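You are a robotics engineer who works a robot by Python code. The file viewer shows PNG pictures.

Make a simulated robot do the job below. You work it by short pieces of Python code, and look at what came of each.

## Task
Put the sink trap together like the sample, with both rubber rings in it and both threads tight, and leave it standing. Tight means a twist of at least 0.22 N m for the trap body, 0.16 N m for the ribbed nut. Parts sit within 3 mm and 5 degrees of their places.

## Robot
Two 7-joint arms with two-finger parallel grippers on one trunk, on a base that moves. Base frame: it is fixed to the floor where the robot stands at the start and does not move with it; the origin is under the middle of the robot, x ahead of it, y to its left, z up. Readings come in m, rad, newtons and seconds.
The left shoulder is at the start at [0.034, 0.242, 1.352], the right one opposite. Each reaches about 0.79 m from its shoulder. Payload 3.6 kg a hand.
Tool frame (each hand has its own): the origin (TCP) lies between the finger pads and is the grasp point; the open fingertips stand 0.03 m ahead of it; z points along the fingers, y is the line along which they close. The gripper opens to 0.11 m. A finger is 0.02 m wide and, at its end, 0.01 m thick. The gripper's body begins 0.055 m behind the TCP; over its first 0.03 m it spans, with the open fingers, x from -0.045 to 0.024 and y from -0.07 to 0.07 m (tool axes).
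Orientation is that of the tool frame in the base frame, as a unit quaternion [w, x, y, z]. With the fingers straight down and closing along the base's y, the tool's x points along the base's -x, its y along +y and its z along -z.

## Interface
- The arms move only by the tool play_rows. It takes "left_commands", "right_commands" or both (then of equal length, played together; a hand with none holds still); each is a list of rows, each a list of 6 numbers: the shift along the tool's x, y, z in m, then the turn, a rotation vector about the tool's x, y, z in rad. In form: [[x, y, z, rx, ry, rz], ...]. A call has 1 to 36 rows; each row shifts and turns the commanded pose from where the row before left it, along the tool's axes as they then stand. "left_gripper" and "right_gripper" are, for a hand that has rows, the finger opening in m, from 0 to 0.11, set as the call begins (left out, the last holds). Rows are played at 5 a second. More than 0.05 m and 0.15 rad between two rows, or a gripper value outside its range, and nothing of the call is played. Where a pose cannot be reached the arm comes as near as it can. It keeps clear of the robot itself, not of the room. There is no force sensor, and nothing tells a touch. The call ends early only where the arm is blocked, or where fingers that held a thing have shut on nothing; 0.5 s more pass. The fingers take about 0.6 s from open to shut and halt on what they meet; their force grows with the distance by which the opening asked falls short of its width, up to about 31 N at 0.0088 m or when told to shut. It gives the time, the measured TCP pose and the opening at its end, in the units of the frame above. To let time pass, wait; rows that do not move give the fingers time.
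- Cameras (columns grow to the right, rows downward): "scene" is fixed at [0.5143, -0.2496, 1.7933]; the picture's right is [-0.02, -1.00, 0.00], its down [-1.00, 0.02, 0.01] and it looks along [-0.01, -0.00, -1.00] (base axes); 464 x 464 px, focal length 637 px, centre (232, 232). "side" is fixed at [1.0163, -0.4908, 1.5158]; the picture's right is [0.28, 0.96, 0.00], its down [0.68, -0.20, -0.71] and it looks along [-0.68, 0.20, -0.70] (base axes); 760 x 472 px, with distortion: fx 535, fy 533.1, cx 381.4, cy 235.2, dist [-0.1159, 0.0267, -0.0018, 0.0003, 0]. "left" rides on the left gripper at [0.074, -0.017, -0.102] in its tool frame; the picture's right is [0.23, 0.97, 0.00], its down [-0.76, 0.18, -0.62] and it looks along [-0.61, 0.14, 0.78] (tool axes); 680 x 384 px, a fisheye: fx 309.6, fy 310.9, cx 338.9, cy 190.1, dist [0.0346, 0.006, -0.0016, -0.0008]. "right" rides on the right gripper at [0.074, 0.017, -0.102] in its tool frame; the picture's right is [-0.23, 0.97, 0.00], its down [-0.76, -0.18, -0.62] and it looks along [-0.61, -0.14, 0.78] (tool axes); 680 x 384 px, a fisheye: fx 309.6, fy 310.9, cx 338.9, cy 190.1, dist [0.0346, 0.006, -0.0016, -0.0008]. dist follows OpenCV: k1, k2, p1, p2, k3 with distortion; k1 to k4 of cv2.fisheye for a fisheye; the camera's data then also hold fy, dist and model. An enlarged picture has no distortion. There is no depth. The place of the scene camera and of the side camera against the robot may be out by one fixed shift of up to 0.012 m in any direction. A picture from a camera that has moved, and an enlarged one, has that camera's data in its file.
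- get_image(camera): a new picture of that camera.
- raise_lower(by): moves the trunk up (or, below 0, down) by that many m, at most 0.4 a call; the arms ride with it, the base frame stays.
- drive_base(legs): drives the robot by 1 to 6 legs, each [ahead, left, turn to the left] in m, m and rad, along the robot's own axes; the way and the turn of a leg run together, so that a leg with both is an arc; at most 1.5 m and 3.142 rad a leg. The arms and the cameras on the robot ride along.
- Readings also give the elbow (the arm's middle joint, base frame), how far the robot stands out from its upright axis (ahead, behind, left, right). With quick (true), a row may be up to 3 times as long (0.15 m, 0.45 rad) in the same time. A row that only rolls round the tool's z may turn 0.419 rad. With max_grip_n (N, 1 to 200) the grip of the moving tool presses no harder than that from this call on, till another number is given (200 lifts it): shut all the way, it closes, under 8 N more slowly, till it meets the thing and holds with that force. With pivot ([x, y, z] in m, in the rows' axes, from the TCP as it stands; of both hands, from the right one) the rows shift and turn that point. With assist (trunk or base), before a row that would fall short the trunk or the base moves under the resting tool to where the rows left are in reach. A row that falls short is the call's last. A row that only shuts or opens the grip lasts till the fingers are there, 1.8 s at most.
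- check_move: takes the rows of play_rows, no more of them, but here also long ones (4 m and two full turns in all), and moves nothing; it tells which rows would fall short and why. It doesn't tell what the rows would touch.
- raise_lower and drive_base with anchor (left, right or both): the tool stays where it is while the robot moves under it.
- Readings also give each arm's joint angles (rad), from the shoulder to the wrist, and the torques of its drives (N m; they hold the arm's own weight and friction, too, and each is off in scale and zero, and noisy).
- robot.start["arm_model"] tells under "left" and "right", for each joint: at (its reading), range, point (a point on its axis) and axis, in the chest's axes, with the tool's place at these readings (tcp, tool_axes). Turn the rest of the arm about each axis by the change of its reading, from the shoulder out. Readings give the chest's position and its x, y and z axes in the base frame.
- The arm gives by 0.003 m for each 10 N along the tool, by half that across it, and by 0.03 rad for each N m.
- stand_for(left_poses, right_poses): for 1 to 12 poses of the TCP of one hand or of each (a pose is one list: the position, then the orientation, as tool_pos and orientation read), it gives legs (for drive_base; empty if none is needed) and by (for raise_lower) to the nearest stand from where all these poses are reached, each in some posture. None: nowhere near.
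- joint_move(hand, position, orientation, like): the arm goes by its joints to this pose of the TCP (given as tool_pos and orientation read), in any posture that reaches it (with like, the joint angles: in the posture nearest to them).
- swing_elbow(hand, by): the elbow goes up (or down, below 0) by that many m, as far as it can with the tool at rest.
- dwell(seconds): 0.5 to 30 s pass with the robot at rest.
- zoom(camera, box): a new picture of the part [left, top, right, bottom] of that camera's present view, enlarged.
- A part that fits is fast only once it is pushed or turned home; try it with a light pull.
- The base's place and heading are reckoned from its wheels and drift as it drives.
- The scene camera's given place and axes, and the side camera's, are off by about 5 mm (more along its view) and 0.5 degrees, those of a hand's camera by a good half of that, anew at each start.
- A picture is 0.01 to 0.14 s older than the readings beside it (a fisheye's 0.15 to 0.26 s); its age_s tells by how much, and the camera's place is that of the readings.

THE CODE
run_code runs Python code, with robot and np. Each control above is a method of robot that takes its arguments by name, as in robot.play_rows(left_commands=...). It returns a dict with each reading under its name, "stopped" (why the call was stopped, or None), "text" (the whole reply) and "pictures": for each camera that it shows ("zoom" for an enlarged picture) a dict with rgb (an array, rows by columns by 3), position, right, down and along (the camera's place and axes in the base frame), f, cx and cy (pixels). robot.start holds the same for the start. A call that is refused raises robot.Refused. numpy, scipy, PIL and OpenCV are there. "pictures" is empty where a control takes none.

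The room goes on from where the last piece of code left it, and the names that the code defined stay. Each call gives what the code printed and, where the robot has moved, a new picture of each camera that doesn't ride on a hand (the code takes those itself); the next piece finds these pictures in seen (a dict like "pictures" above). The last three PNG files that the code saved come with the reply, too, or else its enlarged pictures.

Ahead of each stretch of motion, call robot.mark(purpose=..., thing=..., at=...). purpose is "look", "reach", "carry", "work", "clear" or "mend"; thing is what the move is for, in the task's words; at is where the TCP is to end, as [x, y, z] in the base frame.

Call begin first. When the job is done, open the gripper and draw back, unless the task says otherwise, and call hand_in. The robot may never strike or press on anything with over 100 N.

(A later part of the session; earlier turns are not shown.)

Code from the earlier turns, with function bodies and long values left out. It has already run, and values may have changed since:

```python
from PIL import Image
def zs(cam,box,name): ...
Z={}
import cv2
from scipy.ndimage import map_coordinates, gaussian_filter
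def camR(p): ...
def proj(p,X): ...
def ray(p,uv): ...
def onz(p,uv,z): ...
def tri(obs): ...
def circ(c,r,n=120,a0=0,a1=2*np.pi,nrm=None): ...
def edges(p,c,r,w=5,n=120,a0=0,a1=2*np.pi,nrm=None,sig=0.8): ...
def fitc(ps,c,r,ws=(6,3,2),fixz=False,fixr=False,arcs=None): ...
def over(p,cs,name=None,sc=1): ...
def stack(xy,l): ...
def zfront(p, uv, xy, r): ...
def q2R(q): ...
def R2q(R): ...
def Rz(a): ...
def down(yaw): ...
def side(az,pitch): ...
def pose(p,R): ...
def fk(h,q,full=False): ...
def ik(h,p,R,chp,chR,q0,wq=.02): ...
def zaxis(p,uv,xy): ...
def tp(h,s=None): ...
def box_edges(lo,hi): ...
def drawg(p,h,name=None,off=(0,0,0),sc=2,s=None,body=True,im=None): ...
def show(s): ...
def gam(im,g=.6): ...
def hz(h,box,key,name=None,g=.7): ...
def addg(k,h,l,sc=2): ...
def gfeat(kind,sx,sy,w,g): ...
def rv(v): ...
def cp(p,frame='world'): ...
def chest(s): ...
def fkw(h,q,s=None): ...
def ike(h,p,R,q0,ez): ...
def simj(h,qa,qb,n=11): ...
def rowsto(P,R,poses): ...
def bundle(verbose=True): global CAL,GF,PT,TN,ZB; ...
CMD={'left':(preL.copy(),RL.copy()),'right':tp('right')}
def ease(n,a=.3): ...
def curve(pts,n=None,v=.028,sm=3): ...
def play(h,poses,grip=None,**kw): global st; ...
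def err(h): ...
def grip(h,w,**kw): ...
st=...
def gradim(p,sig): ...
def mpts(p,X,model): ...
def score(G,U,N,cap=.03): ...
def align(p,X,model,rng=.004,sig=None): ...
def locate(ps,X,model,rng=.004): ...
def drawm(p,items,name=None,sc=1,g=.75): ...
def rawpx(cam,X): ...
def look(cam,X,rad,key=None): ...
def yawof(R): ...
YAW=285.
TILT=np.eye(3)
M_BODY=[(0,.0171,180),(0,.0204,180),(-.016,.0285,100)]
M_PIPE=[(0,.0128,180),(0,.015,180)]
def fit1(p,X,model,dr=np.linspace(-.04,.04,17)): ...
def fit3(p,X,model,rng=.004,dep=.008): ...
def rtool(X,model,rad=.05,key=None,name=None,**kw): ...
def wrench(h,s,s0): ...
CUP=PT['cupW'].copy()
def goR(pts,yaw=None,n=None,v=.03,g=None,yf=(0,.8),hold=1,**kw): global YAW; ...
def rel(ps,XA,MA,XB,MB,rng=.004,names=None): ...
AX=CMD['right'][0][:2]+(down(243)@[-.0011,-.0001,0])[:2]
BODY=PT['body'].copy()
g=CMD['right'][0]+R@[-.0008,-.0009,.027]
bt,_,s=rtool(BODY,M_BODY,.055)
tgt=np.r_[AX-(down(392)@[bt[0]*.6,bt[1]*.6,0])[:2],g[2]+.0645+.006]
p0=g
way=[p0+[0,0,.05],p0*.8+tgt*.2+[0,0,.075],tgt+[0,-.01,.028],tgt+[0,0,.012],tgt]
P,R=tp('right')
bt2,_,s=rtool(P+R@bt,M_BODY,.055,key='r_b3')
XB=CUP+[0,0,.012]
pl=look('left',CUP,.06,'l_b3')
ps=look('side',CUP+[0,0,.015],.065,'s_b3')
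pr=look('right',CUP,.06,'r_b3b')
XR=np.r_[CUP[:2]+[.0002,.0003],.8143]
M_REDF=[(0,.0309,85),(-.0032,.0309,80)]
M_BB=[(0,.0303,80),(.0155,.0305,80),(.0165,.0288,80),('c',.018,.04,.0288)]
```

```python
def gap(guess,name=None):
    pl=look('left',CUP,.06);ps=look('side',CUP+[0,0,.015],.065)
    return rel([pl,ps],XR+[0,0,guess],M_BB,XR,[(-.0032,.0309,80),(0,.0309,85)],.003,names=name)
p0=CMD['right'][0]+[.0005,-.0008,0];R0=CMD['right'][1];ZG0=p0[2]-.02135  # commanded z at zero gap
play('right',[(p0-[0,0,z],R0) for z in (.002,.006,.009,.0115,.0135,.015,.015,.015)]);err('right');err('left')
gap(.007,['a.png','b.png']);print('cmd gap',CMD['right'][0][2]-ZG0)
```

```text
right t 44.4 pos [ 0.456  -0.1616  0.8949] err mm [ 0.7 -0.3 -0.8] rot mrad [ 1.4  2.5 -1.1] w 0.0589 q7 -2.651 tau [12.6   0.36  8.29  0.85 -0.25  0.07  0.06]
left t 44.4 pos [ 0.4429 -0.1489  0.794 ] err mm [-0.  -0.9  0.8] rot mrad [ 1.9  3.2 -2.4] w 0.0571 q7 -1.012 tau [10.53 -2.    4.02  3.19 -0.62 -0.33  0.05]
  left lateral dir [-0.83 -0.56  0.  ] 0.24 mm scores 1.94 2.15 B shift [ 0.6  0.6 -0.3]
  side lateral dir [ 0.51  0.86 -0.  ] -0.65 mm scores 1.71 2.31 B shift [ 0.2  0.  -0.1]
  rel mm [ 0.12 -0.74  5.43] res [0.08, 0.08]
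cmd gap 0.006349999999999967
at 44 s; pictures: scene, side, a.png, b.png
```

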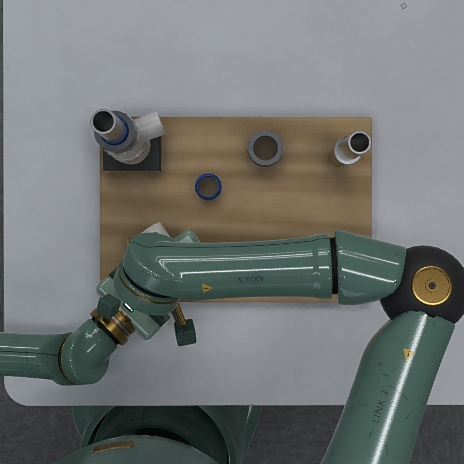

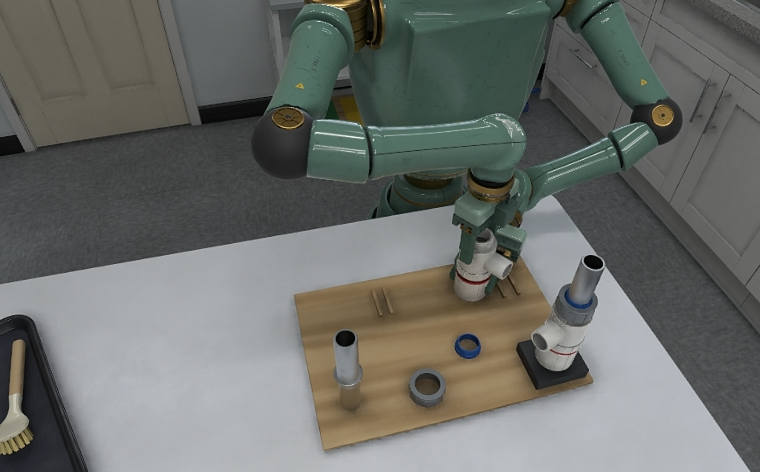

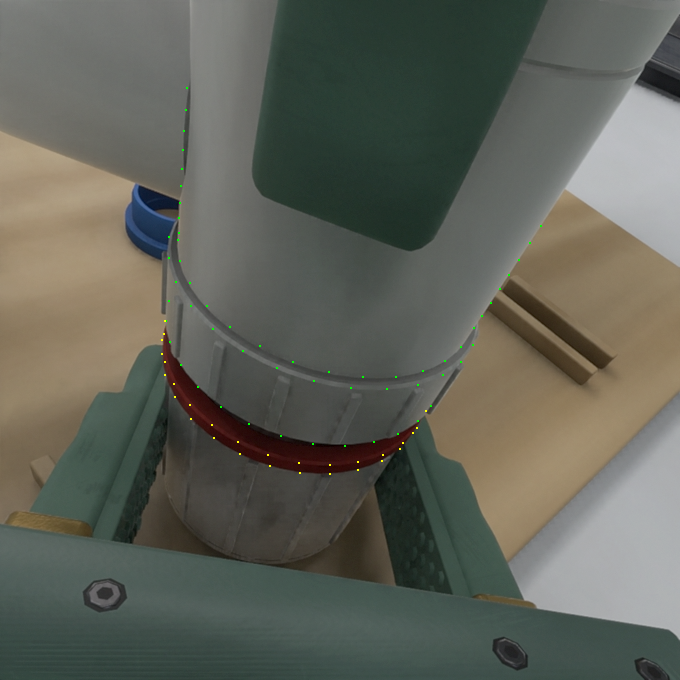

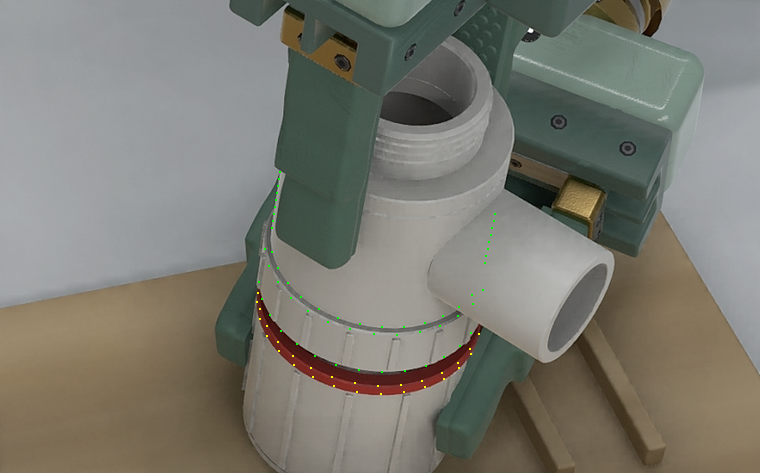

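```python
p0=CMD['right'][0]+[0,.0004,0]
play('right',[(p0-[0,0,z],R0) for z in (.0015,.003,.003)]);err('right');err('left')
gap(.004,['a.png','b.png']);print('cmd gap',CMD['right'][0][2]-ZG0)
```

```text
right t 45.1 pos [ 0.4559 -0.1614  0.8947] err mm [ 0.6 -0.5  2. ] rot mrad [ 1.4  2.5 -1.1] w 0.0589 q7 -2.651 tau [10.5  -0.28  5.75  0.09 -0.5  -0.14  0.09]
left t 45.1 pos [ 0.4429 -0.1489  0.7939] err mm [-0.  -0.9  0.7] rot mrad [-0.2  2.3 -3.1] w 0.0571 q7 -1.009 tau [ 9.95 -2.35  4.23  4.19 -0.81 -0.19  0.  ]
  left lateral dir [-0.83 -0.56  0.  ] -0.13 mm scores 1.66 2.13 B shift [ 0.5  0.7 -0.3]
  side lateral dir [ 0.51  0.86 -0.  ] -0.66 mm scores 1.70 2.30 B shift [ 0.2  0.  -0.1]
  rel mm [ 0.16 -0.52  5.14] res [0.3, 0.3]
cmd gap 0.003349999999999964
at 45 s; pictures: scene, side, a.png, b.png
```

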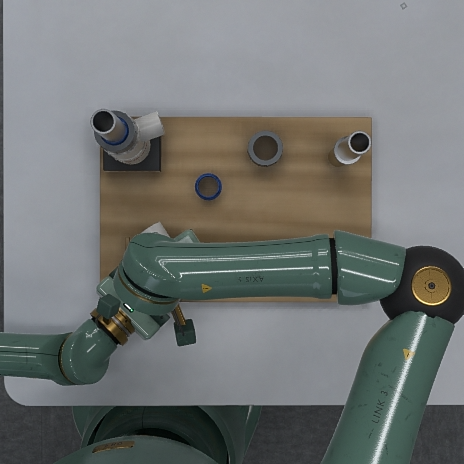

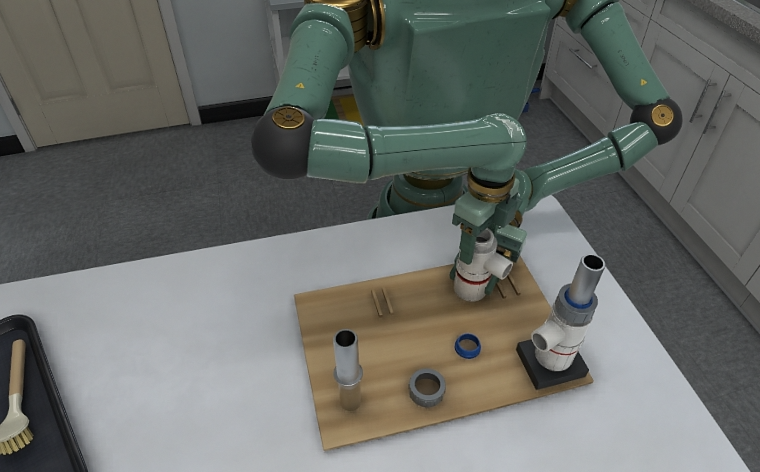

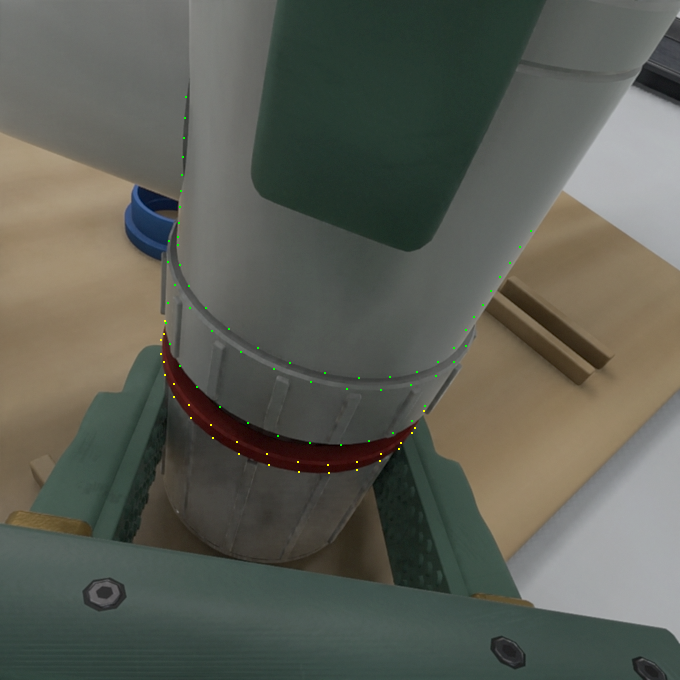

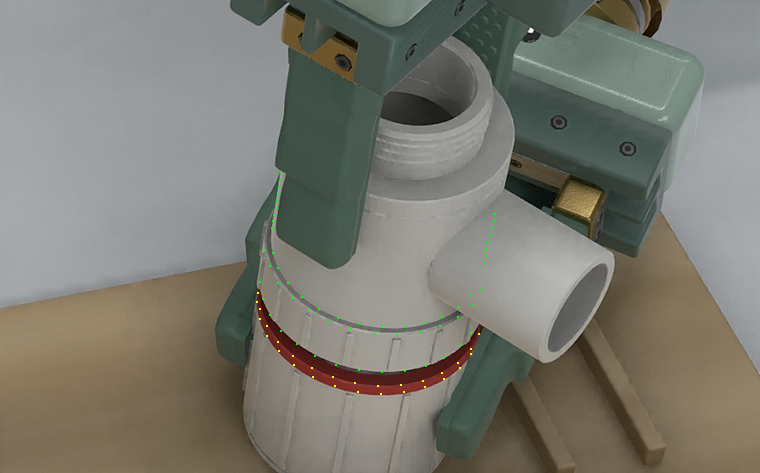

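```python
def screw(dyaw,dz,ecc,step=.33,hold=1,n=None,**kw):
    global YAW
    p0=CMD['right'][0];c=p0+down(YAW)@ecc
    n=n or max(1,int(np.ceil(abs(np.radians(dyaw))/step*1.15)));f=ease(n,.18)
    ps=[(c+[0,0,dz*a]-down(YAW+dyaw*a)@ecc,TILT@down(YAW+dyaw*a)) for a in f];ps+=ps[-1:]*hold
    try: play('right',ps,**kw)
    except robot.Refused as ex:
        print('refused:',str(ex)[:200]);play('right',ps,quick=True,**kw)
    YAW+=dyaw
ecc=np.array([-.0008,0,0])
robot.mark(purpose='work',thing='trap body',at=list(map(float,CMD['right'][0]-[0,0,.004])))
screw(-150,-.0005,ecc,max_grip_n=12);err('right');err('left')
gap(.004,['a.png','b.png']);print('cmd gap',CMD['right'][0][2]-ZG0)
P,R=tp('right');print(rtool(P+R@bt,M_BODY,.06,key='r_b4',name='c.png'))
```

```text
right t 47.5 pos [ 0.4562 -0.1611  0.8943] err mm [-0.1 -1.3  2.1] rot mrad [5.1 3.1 4.6] w 0.0588 q7 -0.257 tau [ 9.99  0.97  5.58  1.03 -0.49  0.18  0.15]
left t 47.5 pos [ 0.4429 -0.1489  0.7939] err mm [-0.  -0.9  0.7] rot mrad [ 2.8  1.1 -0.9] w 0.0571 q7 -1.009 tau [10.22 -2.71  4.39  4.01 -0.73 -0.21  0.07]
  left lateral dir [-0.82 -0.57  0.  ] -0.01 mm scores 1.64 2.17 B shift [ 0.5  0.7 -0.3]
  side lateral dir [ 0.51  0.86 -0.  ] 0.10 mm scores 1.79 2.45 B shift [-1.7  0.8  1.7]
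  rel mm [ 1.81 -1.6   2.33] res [0.6, 0.6]
cmd gap 0.002850000000000019
(array([-0.0009, -0.0002, -0.0059]), array([ 0.4556, -0.1619,  0.9001]), np.float64(1.5605890134436267))
at 47 s; pictures: scene, side, a.png, b.png, c.png
```

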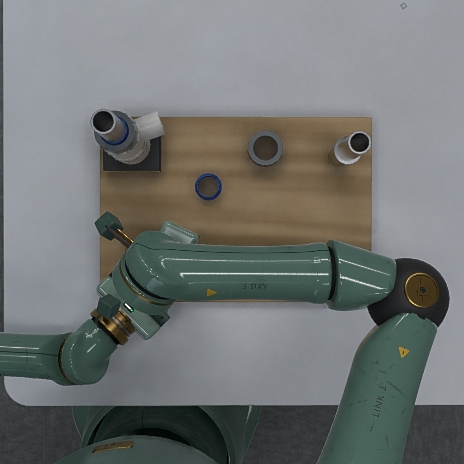

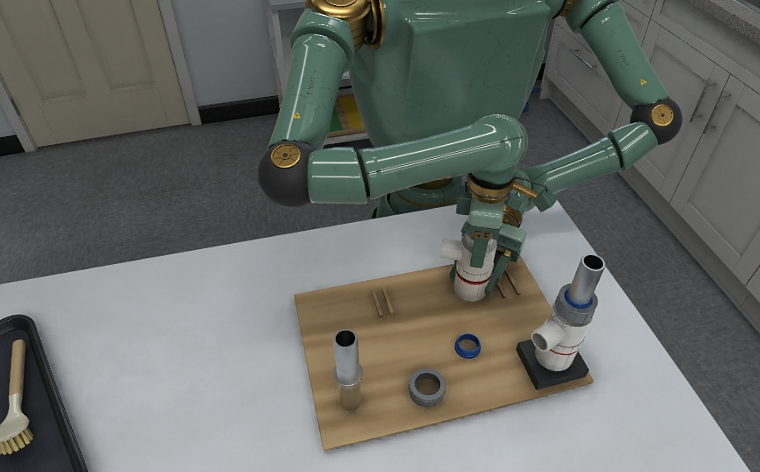

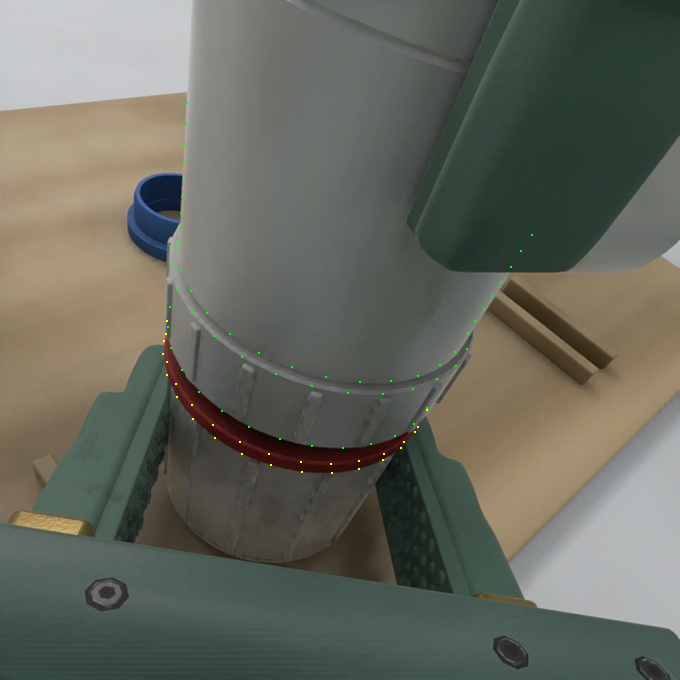

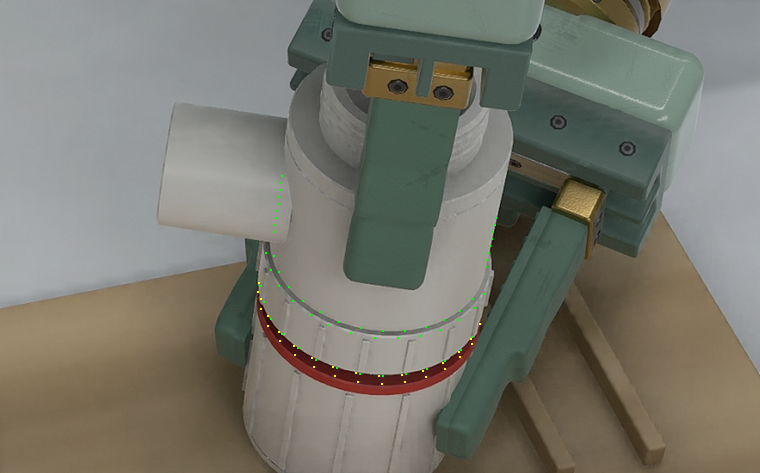

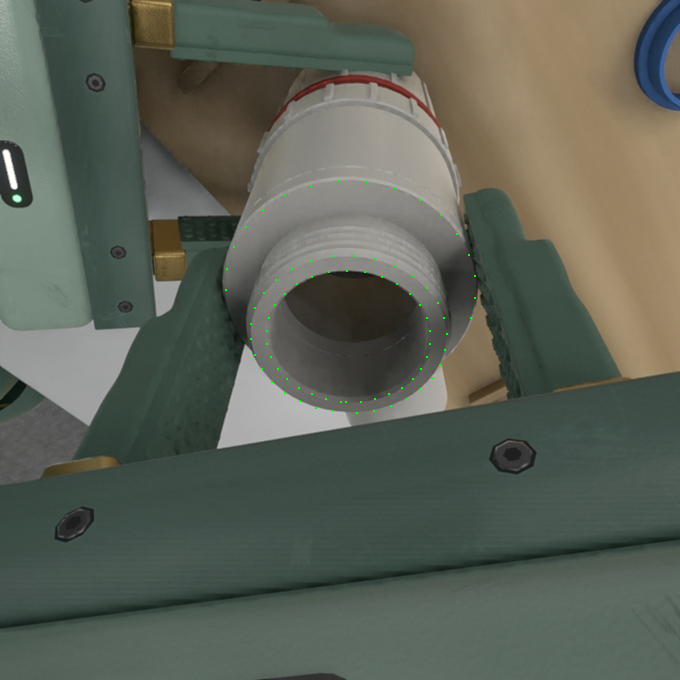

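```python
def gap(guess,names=None):
    pl=look('left',CUP,.06);ps=look('side',CUP+[0,0,.015],.065)
    a=[align(p,XR+[0,0,guess],M_BB,.003) for p in(pl,ps)];b=[align(p,XR+[.0002,.0002,-.0002],M_REDF,.0007) for p in(pl,ps)]
    A=tri([(pl,a[0][1]),(ps,a[1][1])])[0];B=tri([(pl,b[0][1]),(ps,b[1][1])])[0]
    print('gap',((A-B)*1000).round(2),'body',A,'ring',B)
    if names:
        for p,n,u,v in zip((pl,ps),names,a,b):drawm(p,[(u[0],M_BB),(v[0],M_REDF)],n)
    return (A-B)[2]
gap(.004)
screw(-180,-.0008,ecc);err('right');err('left')
gap(.003,['a.png','b.png']);print('cmd gap',CMD['right'][0][2]-ZG0)
P,R=tp('right');print(rtool(P+R@bt,M_BODY,.06,key='r_b5',name='c.png'))
```

```text
gap [ 0.32 -0.42  4.08] body [ 0.4555 -0.1619  0.818 ] ring [ 0.4552 -0.1615  0.814 ]
right t 50.0 pos [ 0.455  -0.1606  0.8921] err mm [-0.6  0.6  0.7] rot mrad [-2.1  3.4 -2.6] w 0.0588 q7 2.793 tau [10.28  0.56  6.57  1.65 -0.37  0.01  0.13]
left t 50.0 pos [ 0.4428 -0.1489  0.7939] err mm [-0.1 -0.9  0.7] rot mrad [-0.7  1.3 -3.7] w 0.0571 q7 -1.007 tau [10.72 -2.5   4.2   4.48 -0.61 -0.32 -0.04]
gap [-0.1  -0.69  2.51] body [ 0.455  -0.1621  0.8165] ring [ 0.4551 -0.1614  0.8139]
cmd gap 0.0020499999999999963
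(array([-0.0008, -0.0001, -0.0062]), array([ 0.4555, -0.16  ,  0.8983]), np.float64(1.6121368957554798))
at 50 s; pictures: scene, side, a.png, b.png, c.png
```

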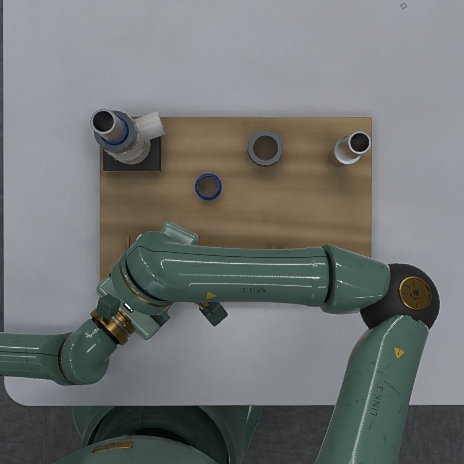

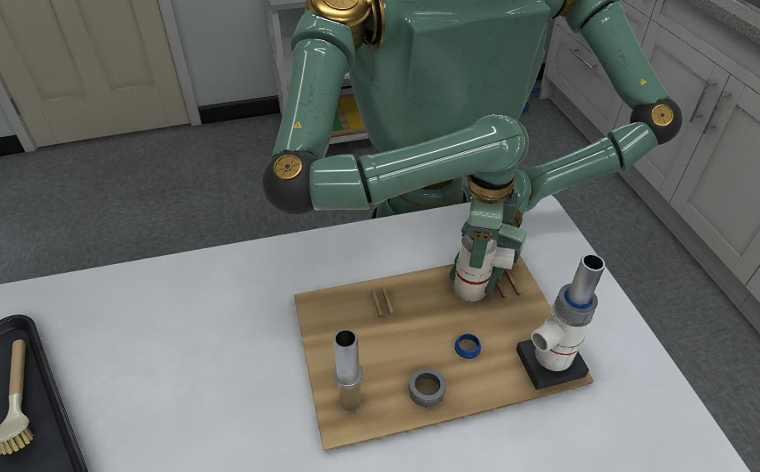

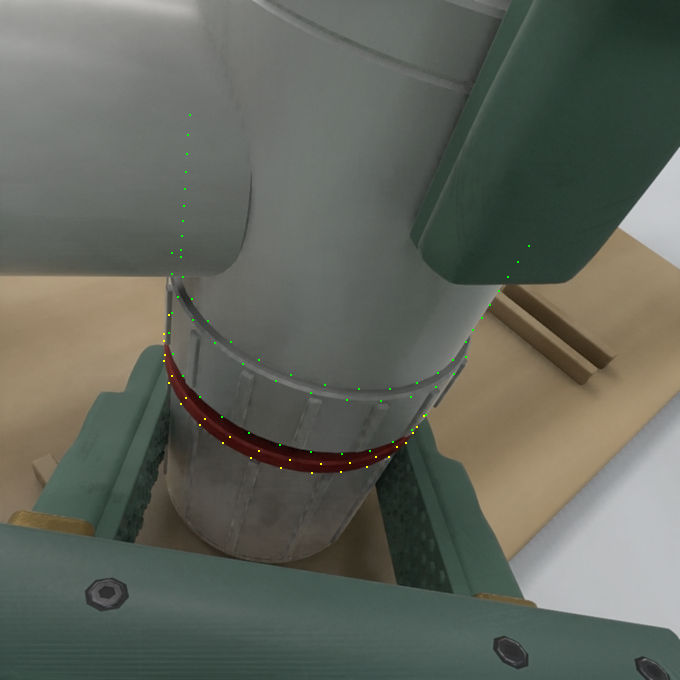

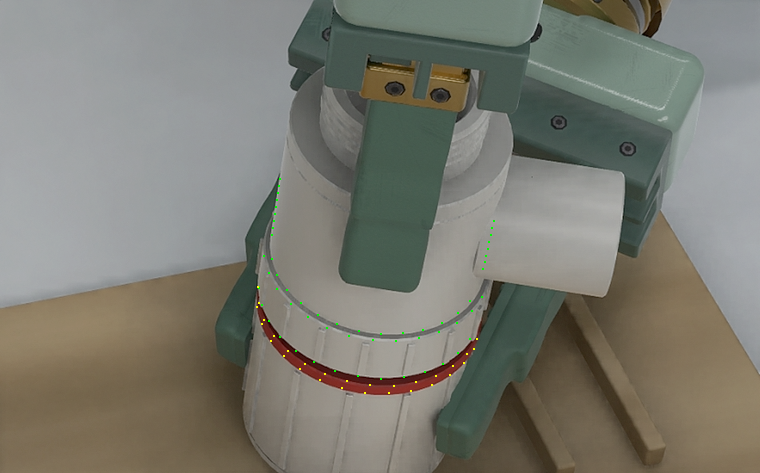

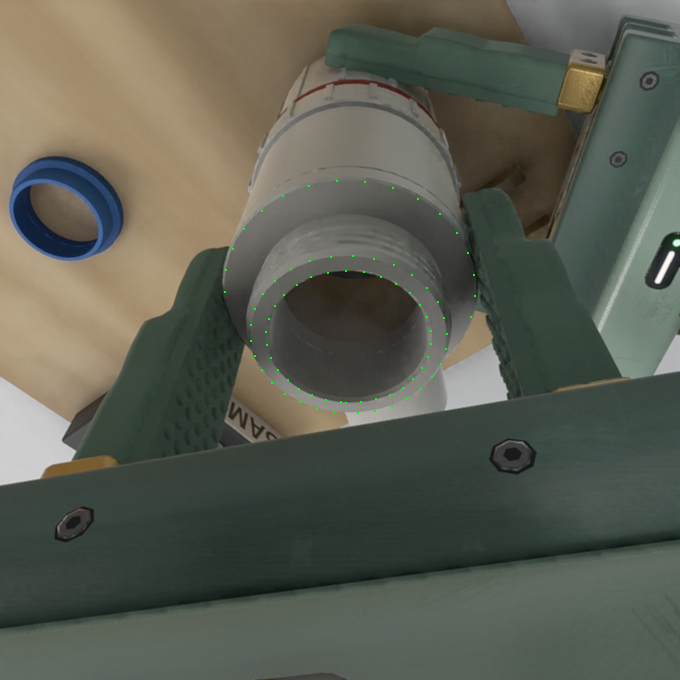

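```python
def rewind(yaw1,lift,w,xy=None,dz=0,step=.40):
    global YAW
    p0=CMD['right'][0];p1=np.r_[p0[:2] if xy is None else xy,p0[2]+dz];d=yaw1-YAW
    n=int(np.ceil(abs(np.radians(d))/step*1.12));f=ease(n,.14)
    if lift:
        f=np.r_[0,f,1];z=np.ones(len(f));z[:2]=[.55,.95];z[-2:]=[.55,0]
    else: z=np.zeros(n)
    grip('right',w)
    ps=[(p0+(p1-p0)*a+[0,0,lift*b],TILT@down(YAW+d*a)) for a,b in zip(f,z)]
    play('right',ps);YAW=yaw1
AX=(CMD['right'][0]+down(YAW)@ecc)[:2]+[0,.0002];print(AX)
rewind(402,.018,.074,AX,dz=.0005);err('right')
grip('right',0.0,max_grip_n=12);err('right')
P,R=tp('right');bt,_,s=rtool(P+R@bt,M_BODY,.06,key='r_b6');print(bt,s)
gap(.0025)
ecc=np.r_[bt[0],0,0]*.5
screw(-230,-.0021,ecc);err('right');err('left')
gap(.001,['a.png','b.png'])
P,R=tp('right');print(rtool(P+R@bt,M_BODY,.06,key='r_b7'))
Image.fromarray(gam(np.hstack([Z['r_b6']['rgb'],Z['r_b7']['rgb']]),.75)).save('c.png')
```

```text
[ 0.456  -0.1603]
right t 54.7 pos [ 0.4574 -0.1595  0.891 ] err mm [ 1.4  0.8 -0.9] rot mrad [1.9 0.7 3.5] w 0.0738 q7 -2.609 tau [11.87 -0.43  6.99 -0.04 -0.06  0.05  0.11]
right t 55.8 pos [ 0.4569 -0.1594  0.8912] err mm [ 0.9  0.9 -0.7] rot mrad [1.2 2.6 3.5] w 0.0574 q7 -2.611 tau [11.68 -0.05  7.12 -0.4  -0.06  0.1   0.02]
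[ 0.0005 -0.0002 -0.0069] 1.7884834166214871
gap [-0.14 -0.69  2.5 ] body [ 0.4548 -0.1621  0.8164] ring [ 0.455  -0.1614  0.8139]
right t 59.0 pos [ 0.4545 -0.1598  0.8904] err mm [-1.   0.6  0.6] rot mrad [ 2.3  3.9 -2.6] w 0.0574 q7 1.124 tau [10.66  0.45  6.65  0.87 -0.39  0.2   0.16]
left t 59.0 pos [ 0.4429 -0.1489  0.7939] err mm [-0.  -0.9  0.7] rot mrad [ 1.3  1.7 -2. ] w 0.0571 q7 -1.009 tau [10.63 -2.01  4.22  4.13 -0.46 -0.26 -0.02]
gap [ 0.23 -0.26  0.75] body [ 0.4554 -0.1618  0.8147] ring [ 0.4552 -0.1616  0.8139]
(array([ 0.0006, -0.0001, -0.0071]), array([ 0.4551, -0.1598,  0.8975]), np.float64(1.6491015777190232))
at 59 s; pictures: scene, side, a.png, b.png, c.png
```

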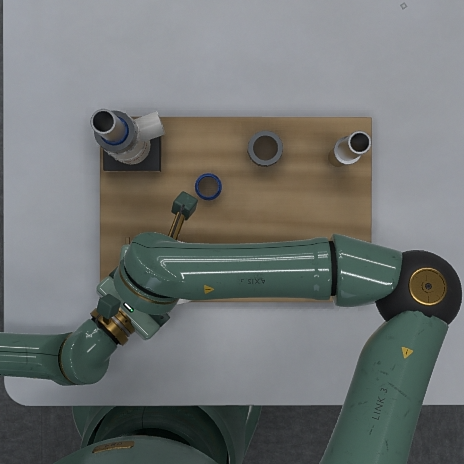

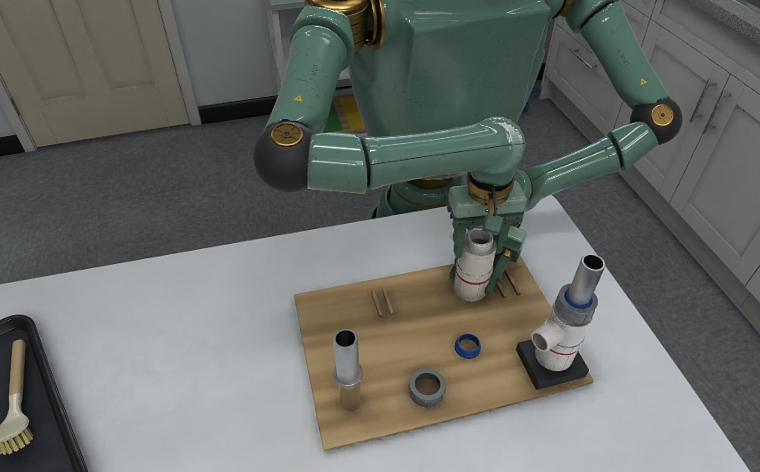

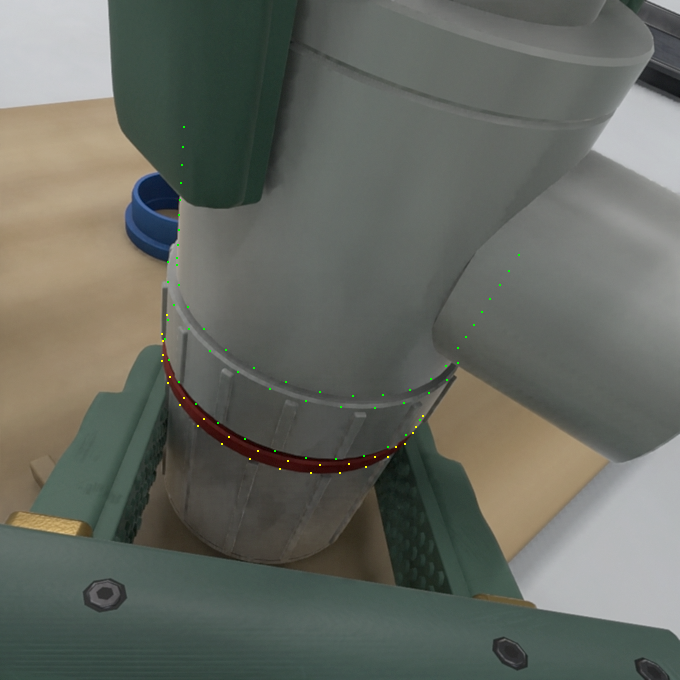

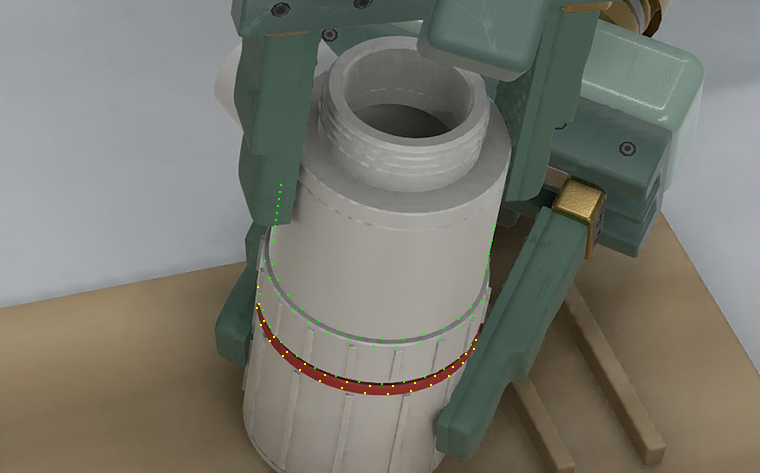

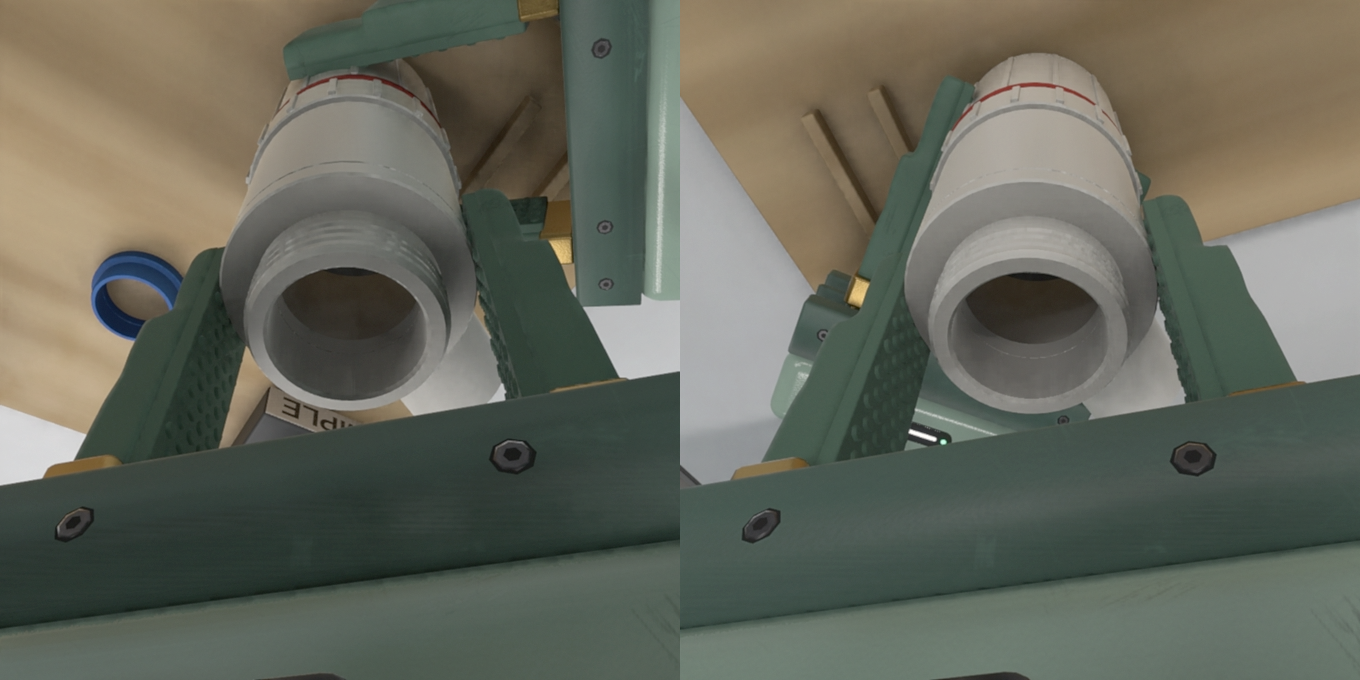

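```python
def unwrap(p,xy,r,z0,z1,a0,a1,n=720,m=60):
    A,Zz=np.meshgrid(np.radians(np.linspace(a0,a1,n)),np.linspace(z1,z0,m))
    U=proj(p,np.c_[xy[0]+r*np.cos(A.ravel()),xy[1]+r*np.sin(A.ravel()),Zz.ravel()])
    return np.stack([map_coordinates(p['rgb'][...,k],[U[:,1]-.5,U[:,0]-.5],order=1).reshape(m,n) for k in range(3)],-1)
STR=[]
def strip():
    ps=look('side',CUP,.05);im=unwrap(ps,[.4552,-.1618],.0308,.795,.832,-90,30,720,110)
    im=np.ascontiguousarray(gam(im,.8));cv2.putText(im,'%.0f'%YAW,(5,20),0,.6,(255,255,0),2);STR.append(im);Image.fromarray(np.vstack(STR[-8:])).save('a.png')
strip()
for d in (45,25,20,15,12):
    screw(-d,-.003*d/360,ecc,step=.2);err('right');strip()
    if st['right_joint torques'][6]>.33 or st['stopped']:break
err('left');gap(.0003,['b.png','c.png']);print(YAW)
```

```text
right t 60.3 pos [ 0.4548 -0.1594  0.89  ] err mm [-0.8  0.8  0.6] rot mrad [1.8 3.6 0.4] w 0.0574 q7 1.806 tau [10.57  0.77  6.81  1.02 -0.39  0.16  0.17]
right t 61.3 pos [ 0.4557 -0.1596  0.8886] err mm [-0.   0.6 -0.6] rot mrad [-0.3  2.8 -2.5] w 0.0574 q7 2.183 tau [10.95  0.56  6.88  2.23  0.24  0.24  0.04]
right t 62.3 pos [ 0.4559 -0.1595  0.8884] err mm [ 0.1  0.7 -0.6] rot mrad [ 0.   0.  -0.5] w 0.0574 q7 2.524 tau [9.75 0.82 6.45 2.08 0.27 0.25 0.14]
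right t 63.1 pos [ 0.4559 -0.1598  0.8882] err mm [ 0.   0.4 -0.7] rot mrad [ 6.6 -2.8 -0. ] w 0.0574 q7 2.742 tau [8.85 1.72 5.14 1.99 0.14 0.5  0.16]
right t 63.9 pos [ 0.4558 -0.1601  0.8883] err mm [-0.1  0.1 -0.5] rot mrad [4.5 0.1 2.2] w 0.0574 q7 2.911 tau [9.47 1.93 5.99 2.43 0.22 0.56 0.16]
left t 63.9 pos [ 0.4425 -0.1491  0.7939] err mm [-0.4 -1.1  0.7] rot mrad [ 1.9 -2.9 -5.8] w 0.0571 q7 -1.014 tau [11.28 -1.44  4.49  2.83 -0.38 -0.53  0.17]
gap [-0.13 -0.55 -0.32] body [ 0.4545 -0.1625  0.8136] ring [ 0.4546 -0.1619  0.814 ]
55
at 64 s; pictures: scene, side, a.png, b.png, c.png
```

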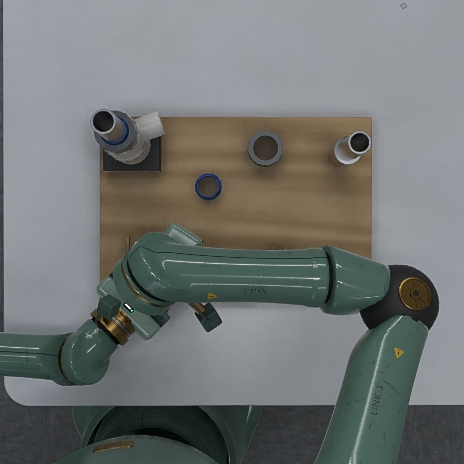

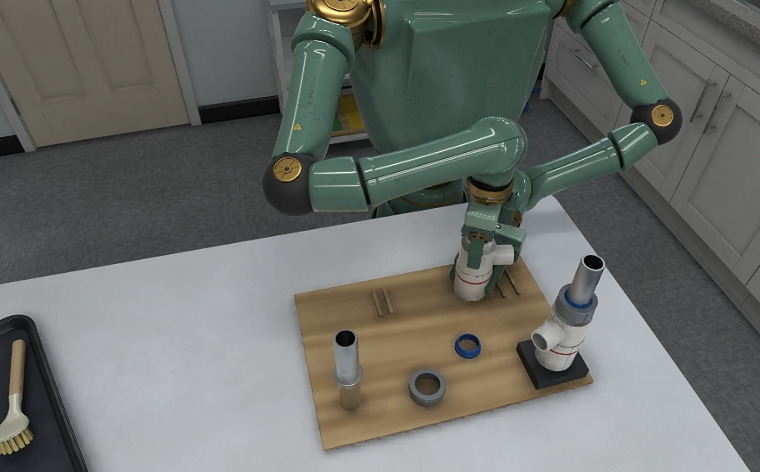

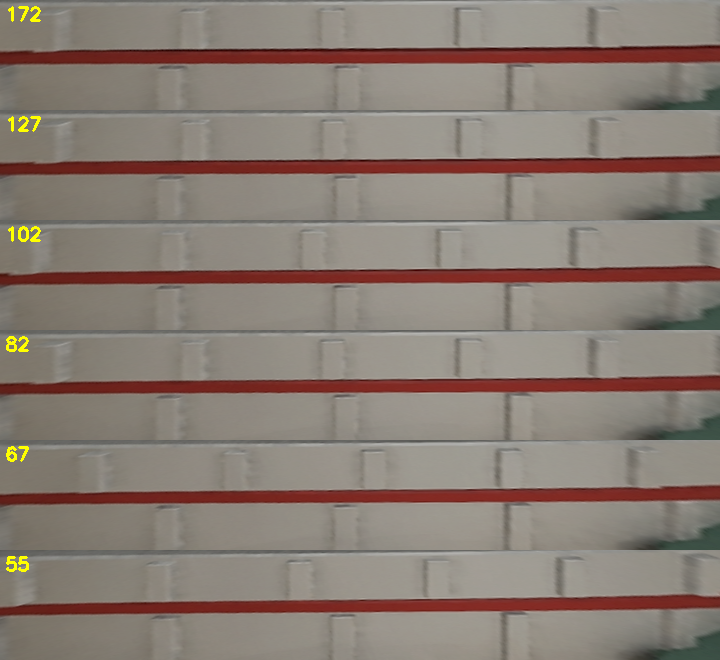

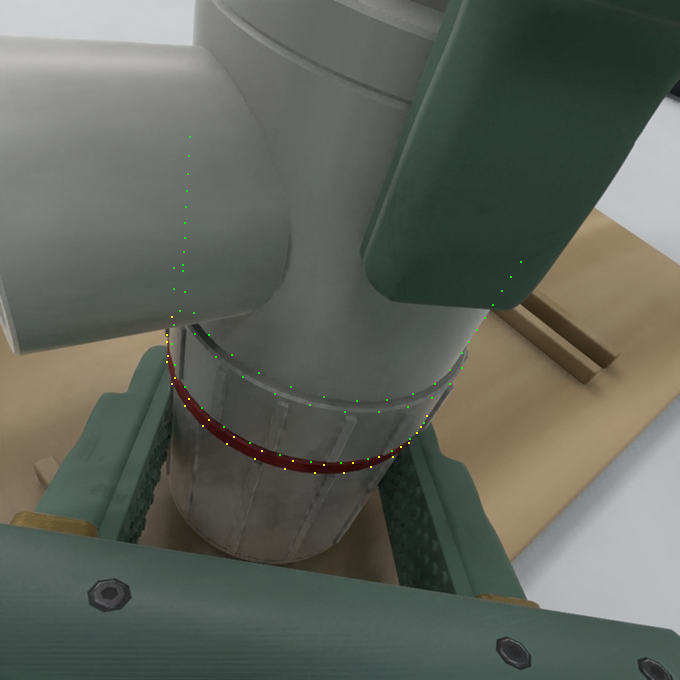

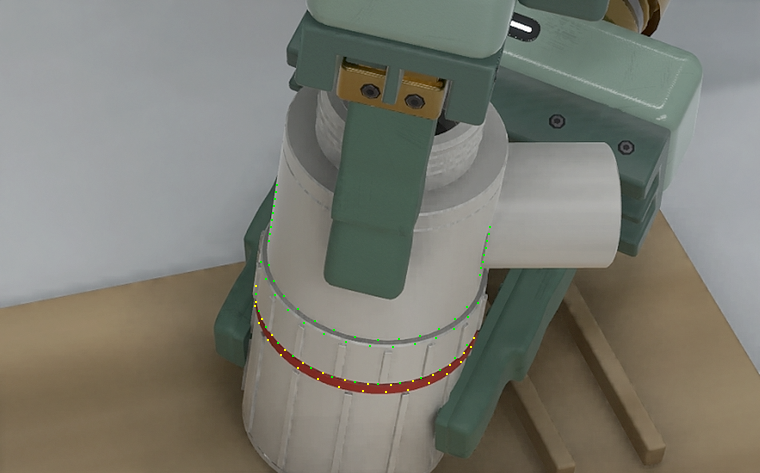

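```python
rewind(255,.018,.074,AX+[0,0],dz=.0);err('right')
grip('right',0.0,max_grip_n=16);err('right')
P,R=tp('right');bt,_,s=rtool(P+R@bt,M_BODY,.06,key='r_b8');print(bt,s)
gap(.0)
ecc=np.r_[bt[0],0,0]*.5;STR.clear();strip()
for d in (20,15,15,12):
    screw(-d,-.003*d/360,ecc,step=.2);err('right');strip()
    if st['right_joint torques'][6]>.33 or st['stopped']:break
err('left');gap(-.0003,['b.png','c.png']);print(YAW)
```

```text
Traceback (most recent call last):
  File "code48", line 2, in <module>
    rewind(255,.018,.074,AX+[0,0],dz=.0);err('right')
    ~~~~~~^^^^^^^^^^^^^^^^^^^^^^^^^^^^^^
  File "code46", line 11, in rewind
    play('right',ps);YAW=yaw1
    ~~~~^^^^^^^^^^^^
  File "code25", line 20, in play
    st=robot.play_rows(**a,**kw);CMD[h]=(np.array(poses[-1][0]),poses[-1][1]);LOG.append((h,CMD[h],st))
Refused: row 2 steps farther than a row can; nothing moved
at 65 s; pictures: scene, side
```

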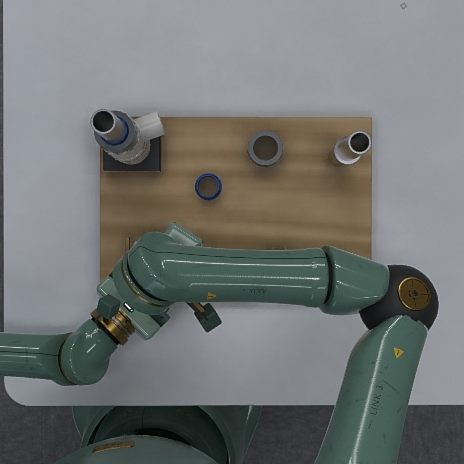

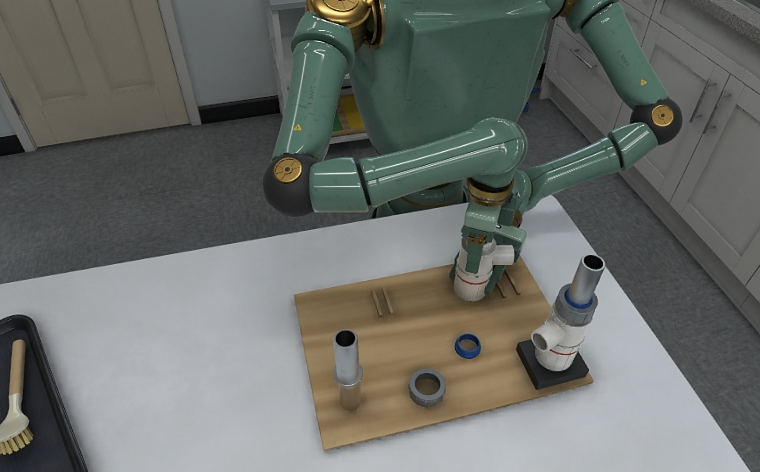

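```python
def rewind(yaw1,lift,w,xy=None,dz=0,step=.39):
    global YAW
    p0=CMD['right'][0];p1=np.r_[p0[:2] if xy is None else xy,p0[2]+dz];d=yaw1-YAW;D=abs(np.radians(d))
    m=int(np.ceil((D-.28)/step));f=np.cumsum([.14]+[(D-.28)/m]*m+[.14])/D
    if lift:
        f=np.r_[0,f,1];z=np.ones(len(f));z[0]=.55;z[-2:]=[.55,0]
    else: z=np.zeros(len(f))
    if st['right_gripper_width']<w-.002: grip('right',w)
    ps=[(p0+(p1-p0)*a+[0,0,lift*b],TILT@down(YAW+d*a)) for a,b in zip(f,z)]
    play('right',ps);YAW=yaw1
rewind(255,.018,.074,AX+[0,0],dz=.0);err('right')
grip('right',0.0,max_grip_n=16);err('right')
P,R=tp('right');bt,_,s=rtool(P+R@bt,M_BODY,.06,key='r_b8');print(bt,s)
gap(.0)
ecc=np.r_[bt[0],0,0]*.5;STR.clear();strip()
for d in (20,15,15,12):
    screw(-d,-.003*d/360,ecc,step=.2);err('right');strip()
    if st['right_joint torques'][6]>.33 or st['stopped']:break
err('left');gap(-.0003,['b.png','c.png']);print(YAW)
```

```text
right t 67.6 pos [ 0.4552 -0.1605  0.8867] err mm [-0.8 -0.2 -2.1] rot mrad [-4.4 -0.8  3.6] w 0.0736 q7 -0.164 tau [11.66  0.26  7.79  1.11 -0.12  0.14  0.13]
right t 68.9 pos [ 0.4554 -0.1606  0.8869] err mm [-0.6 -0.3 -1.9] rot mrad [-4.4 -0.8  3.6] w 0.0586 q7 -0.164 tau [11.47 -0.67  6.95  1.55  0.26  0.18  0.14]
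[ 0.0001 -0.     -0.0082] 1.5760051759986788
gap [-0.16 -0.56 -0.33] body [ 0.4545 -0.162   0.8136] ring [ 0.4547 -0.1614  0.8139]
right t 69.9 pos [ 0.4557 -0.1605  0.8867] err mm [-0.2 -0.2 -2. ] rot mrad [-0.9  1.8  0.5] w 0.0584 q7 0.152 tau [11.53  0.54  7.59  0.52 -0.22  0.1   0.14]
right t 70.6 pos [ 0.4559 -0.1605  0.8866] err mm [-0.  -0.2 -1.9] rot mrad [-2.1  5.6  4.2] w 0.0584 q7 0.386 tau [11.52  0.8   7.85  0.35 -0.27  0.07  0.09]
right t 71.3 pos [ 0.4558 -0.1603  0.8865] err mm [-0.1 -0.  -1.9] rot mrad [-2.4  1.5 17.7] w 0.0589 q7 0.613 tau [11.61  1.21  7.75  0.36 -0.1   0.24  0.57]
left t 71.3 pos [ 0.4429 -0.1487  0.7939] err mm [-0.  -0.7  0.7] rot mrad [  1.1   2.7 -15.9] w 0.0571 q7 -1.007 tau [10.74 -1.74  4.19  4.04 -0.52 -0.38  0.12]
gap [-0.24 -0.22 -0.82] body [ 0.4549 -0.1619  0.8133] ring [ 0.4551 -0.1617  0.8141]
205
at 71 s; pictures: scene, side, a.png, b.png, c.png
```

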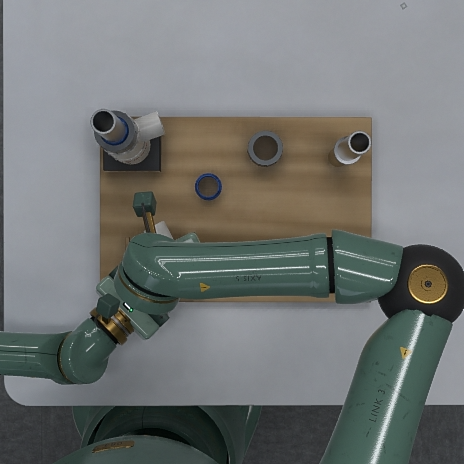

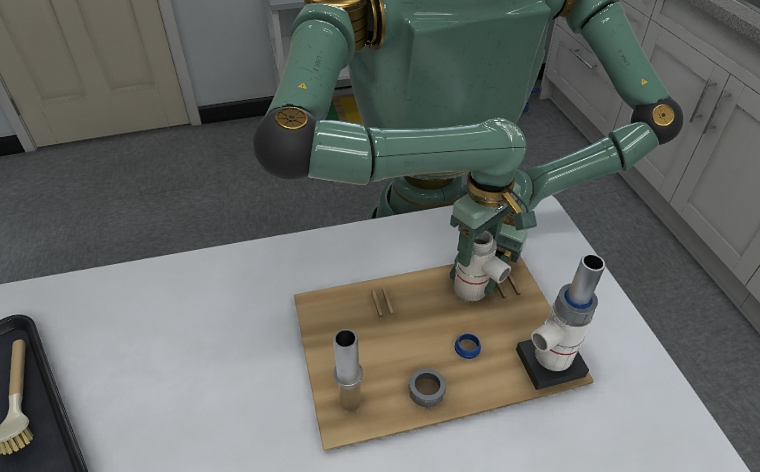

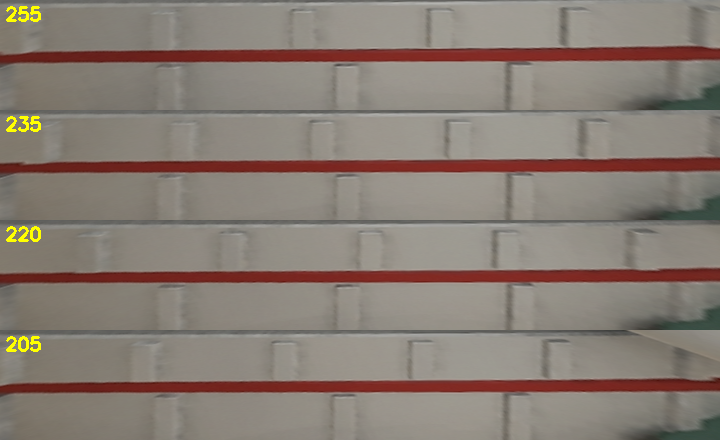

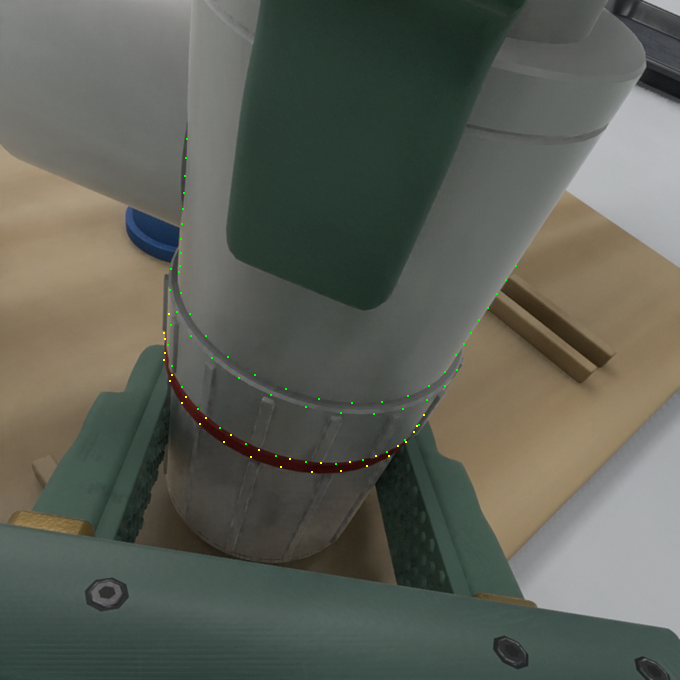

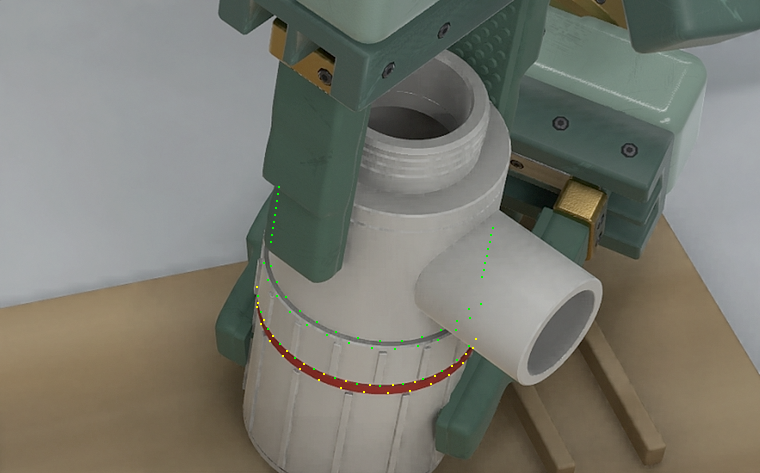

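```python
robot.mark(purpose='clear',thing='trap body',at=list(map(float,CMD['right'][0]+[0,0,.06])))
grip('right',.072)
PIPE=PT['pipe'].copy();BI=np.array([-.0007,-.0003,-.0003])
g=np.r_[PIPE[:2],.927]-BI
robot.mark(purpose='reach',thing='pipe',at=list(map(float,g)))
p0=CMD['right'][0]
goR([p0+[0,0,.06],np.r_[p0[:2]*.85+g[:2]*.15,.985],np.r_[p0[:2]*.12+g[:2]*.88,1.005],g+[0,0,.06],g+[0,0,.016]],243,hold=2);err('right')
P,R=tp('right')
M_PF=[(-.0845,.0206,100),(-.0865,.0206,80)]
M_PIPE2=M_PIPE+[('c',-.06,-.005,.0158)]+M_PF[:1]
pt_,_,s=rtool(PIPE,M_PIPE2,.055,key='r_pp1',name='a.png');print(pt_,s)
ps=look('side',PIPE,.06,'s_pp1');drawg(ps,'right','b.png',body=False,sc=1,im=drawm(ps,[(PIPE,M_PIPE2)]))
BT=np.r_[CUP[:2],.8955]
pt=look('scene',BT,.05,'t_bt');ps=look('side',BT,.05,'s_bt')
BT,e,s=locate([pt,ps],BT,M_BODY,.003);print(BT,e,s);drawm(ps,[(BT,M_BODY)],'c.png');print(R.T@(PIPE-P))
```

```text
right t 76.0 pos [ 0.6139 -0.4219  0.941 ] err mm [-0.5 -0.3 -2.3] rot mrad [ 1.7  1.  -1.2] w 0.0727 q7 -1.042 tau [12.26 -1.28  8.1   0.06 -0.01  0.08  0.12]
[-0.0007  0.0009  0.0089] 2.292439657776057
[ 0.4551 -0.162   0.8956] [0.0245 0.0245] [1.5617 1.6868]
[-0.0001 -0.0002  0.0091]
at 76 s; pictures: scene, side, a.png, b.png, c.png
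```

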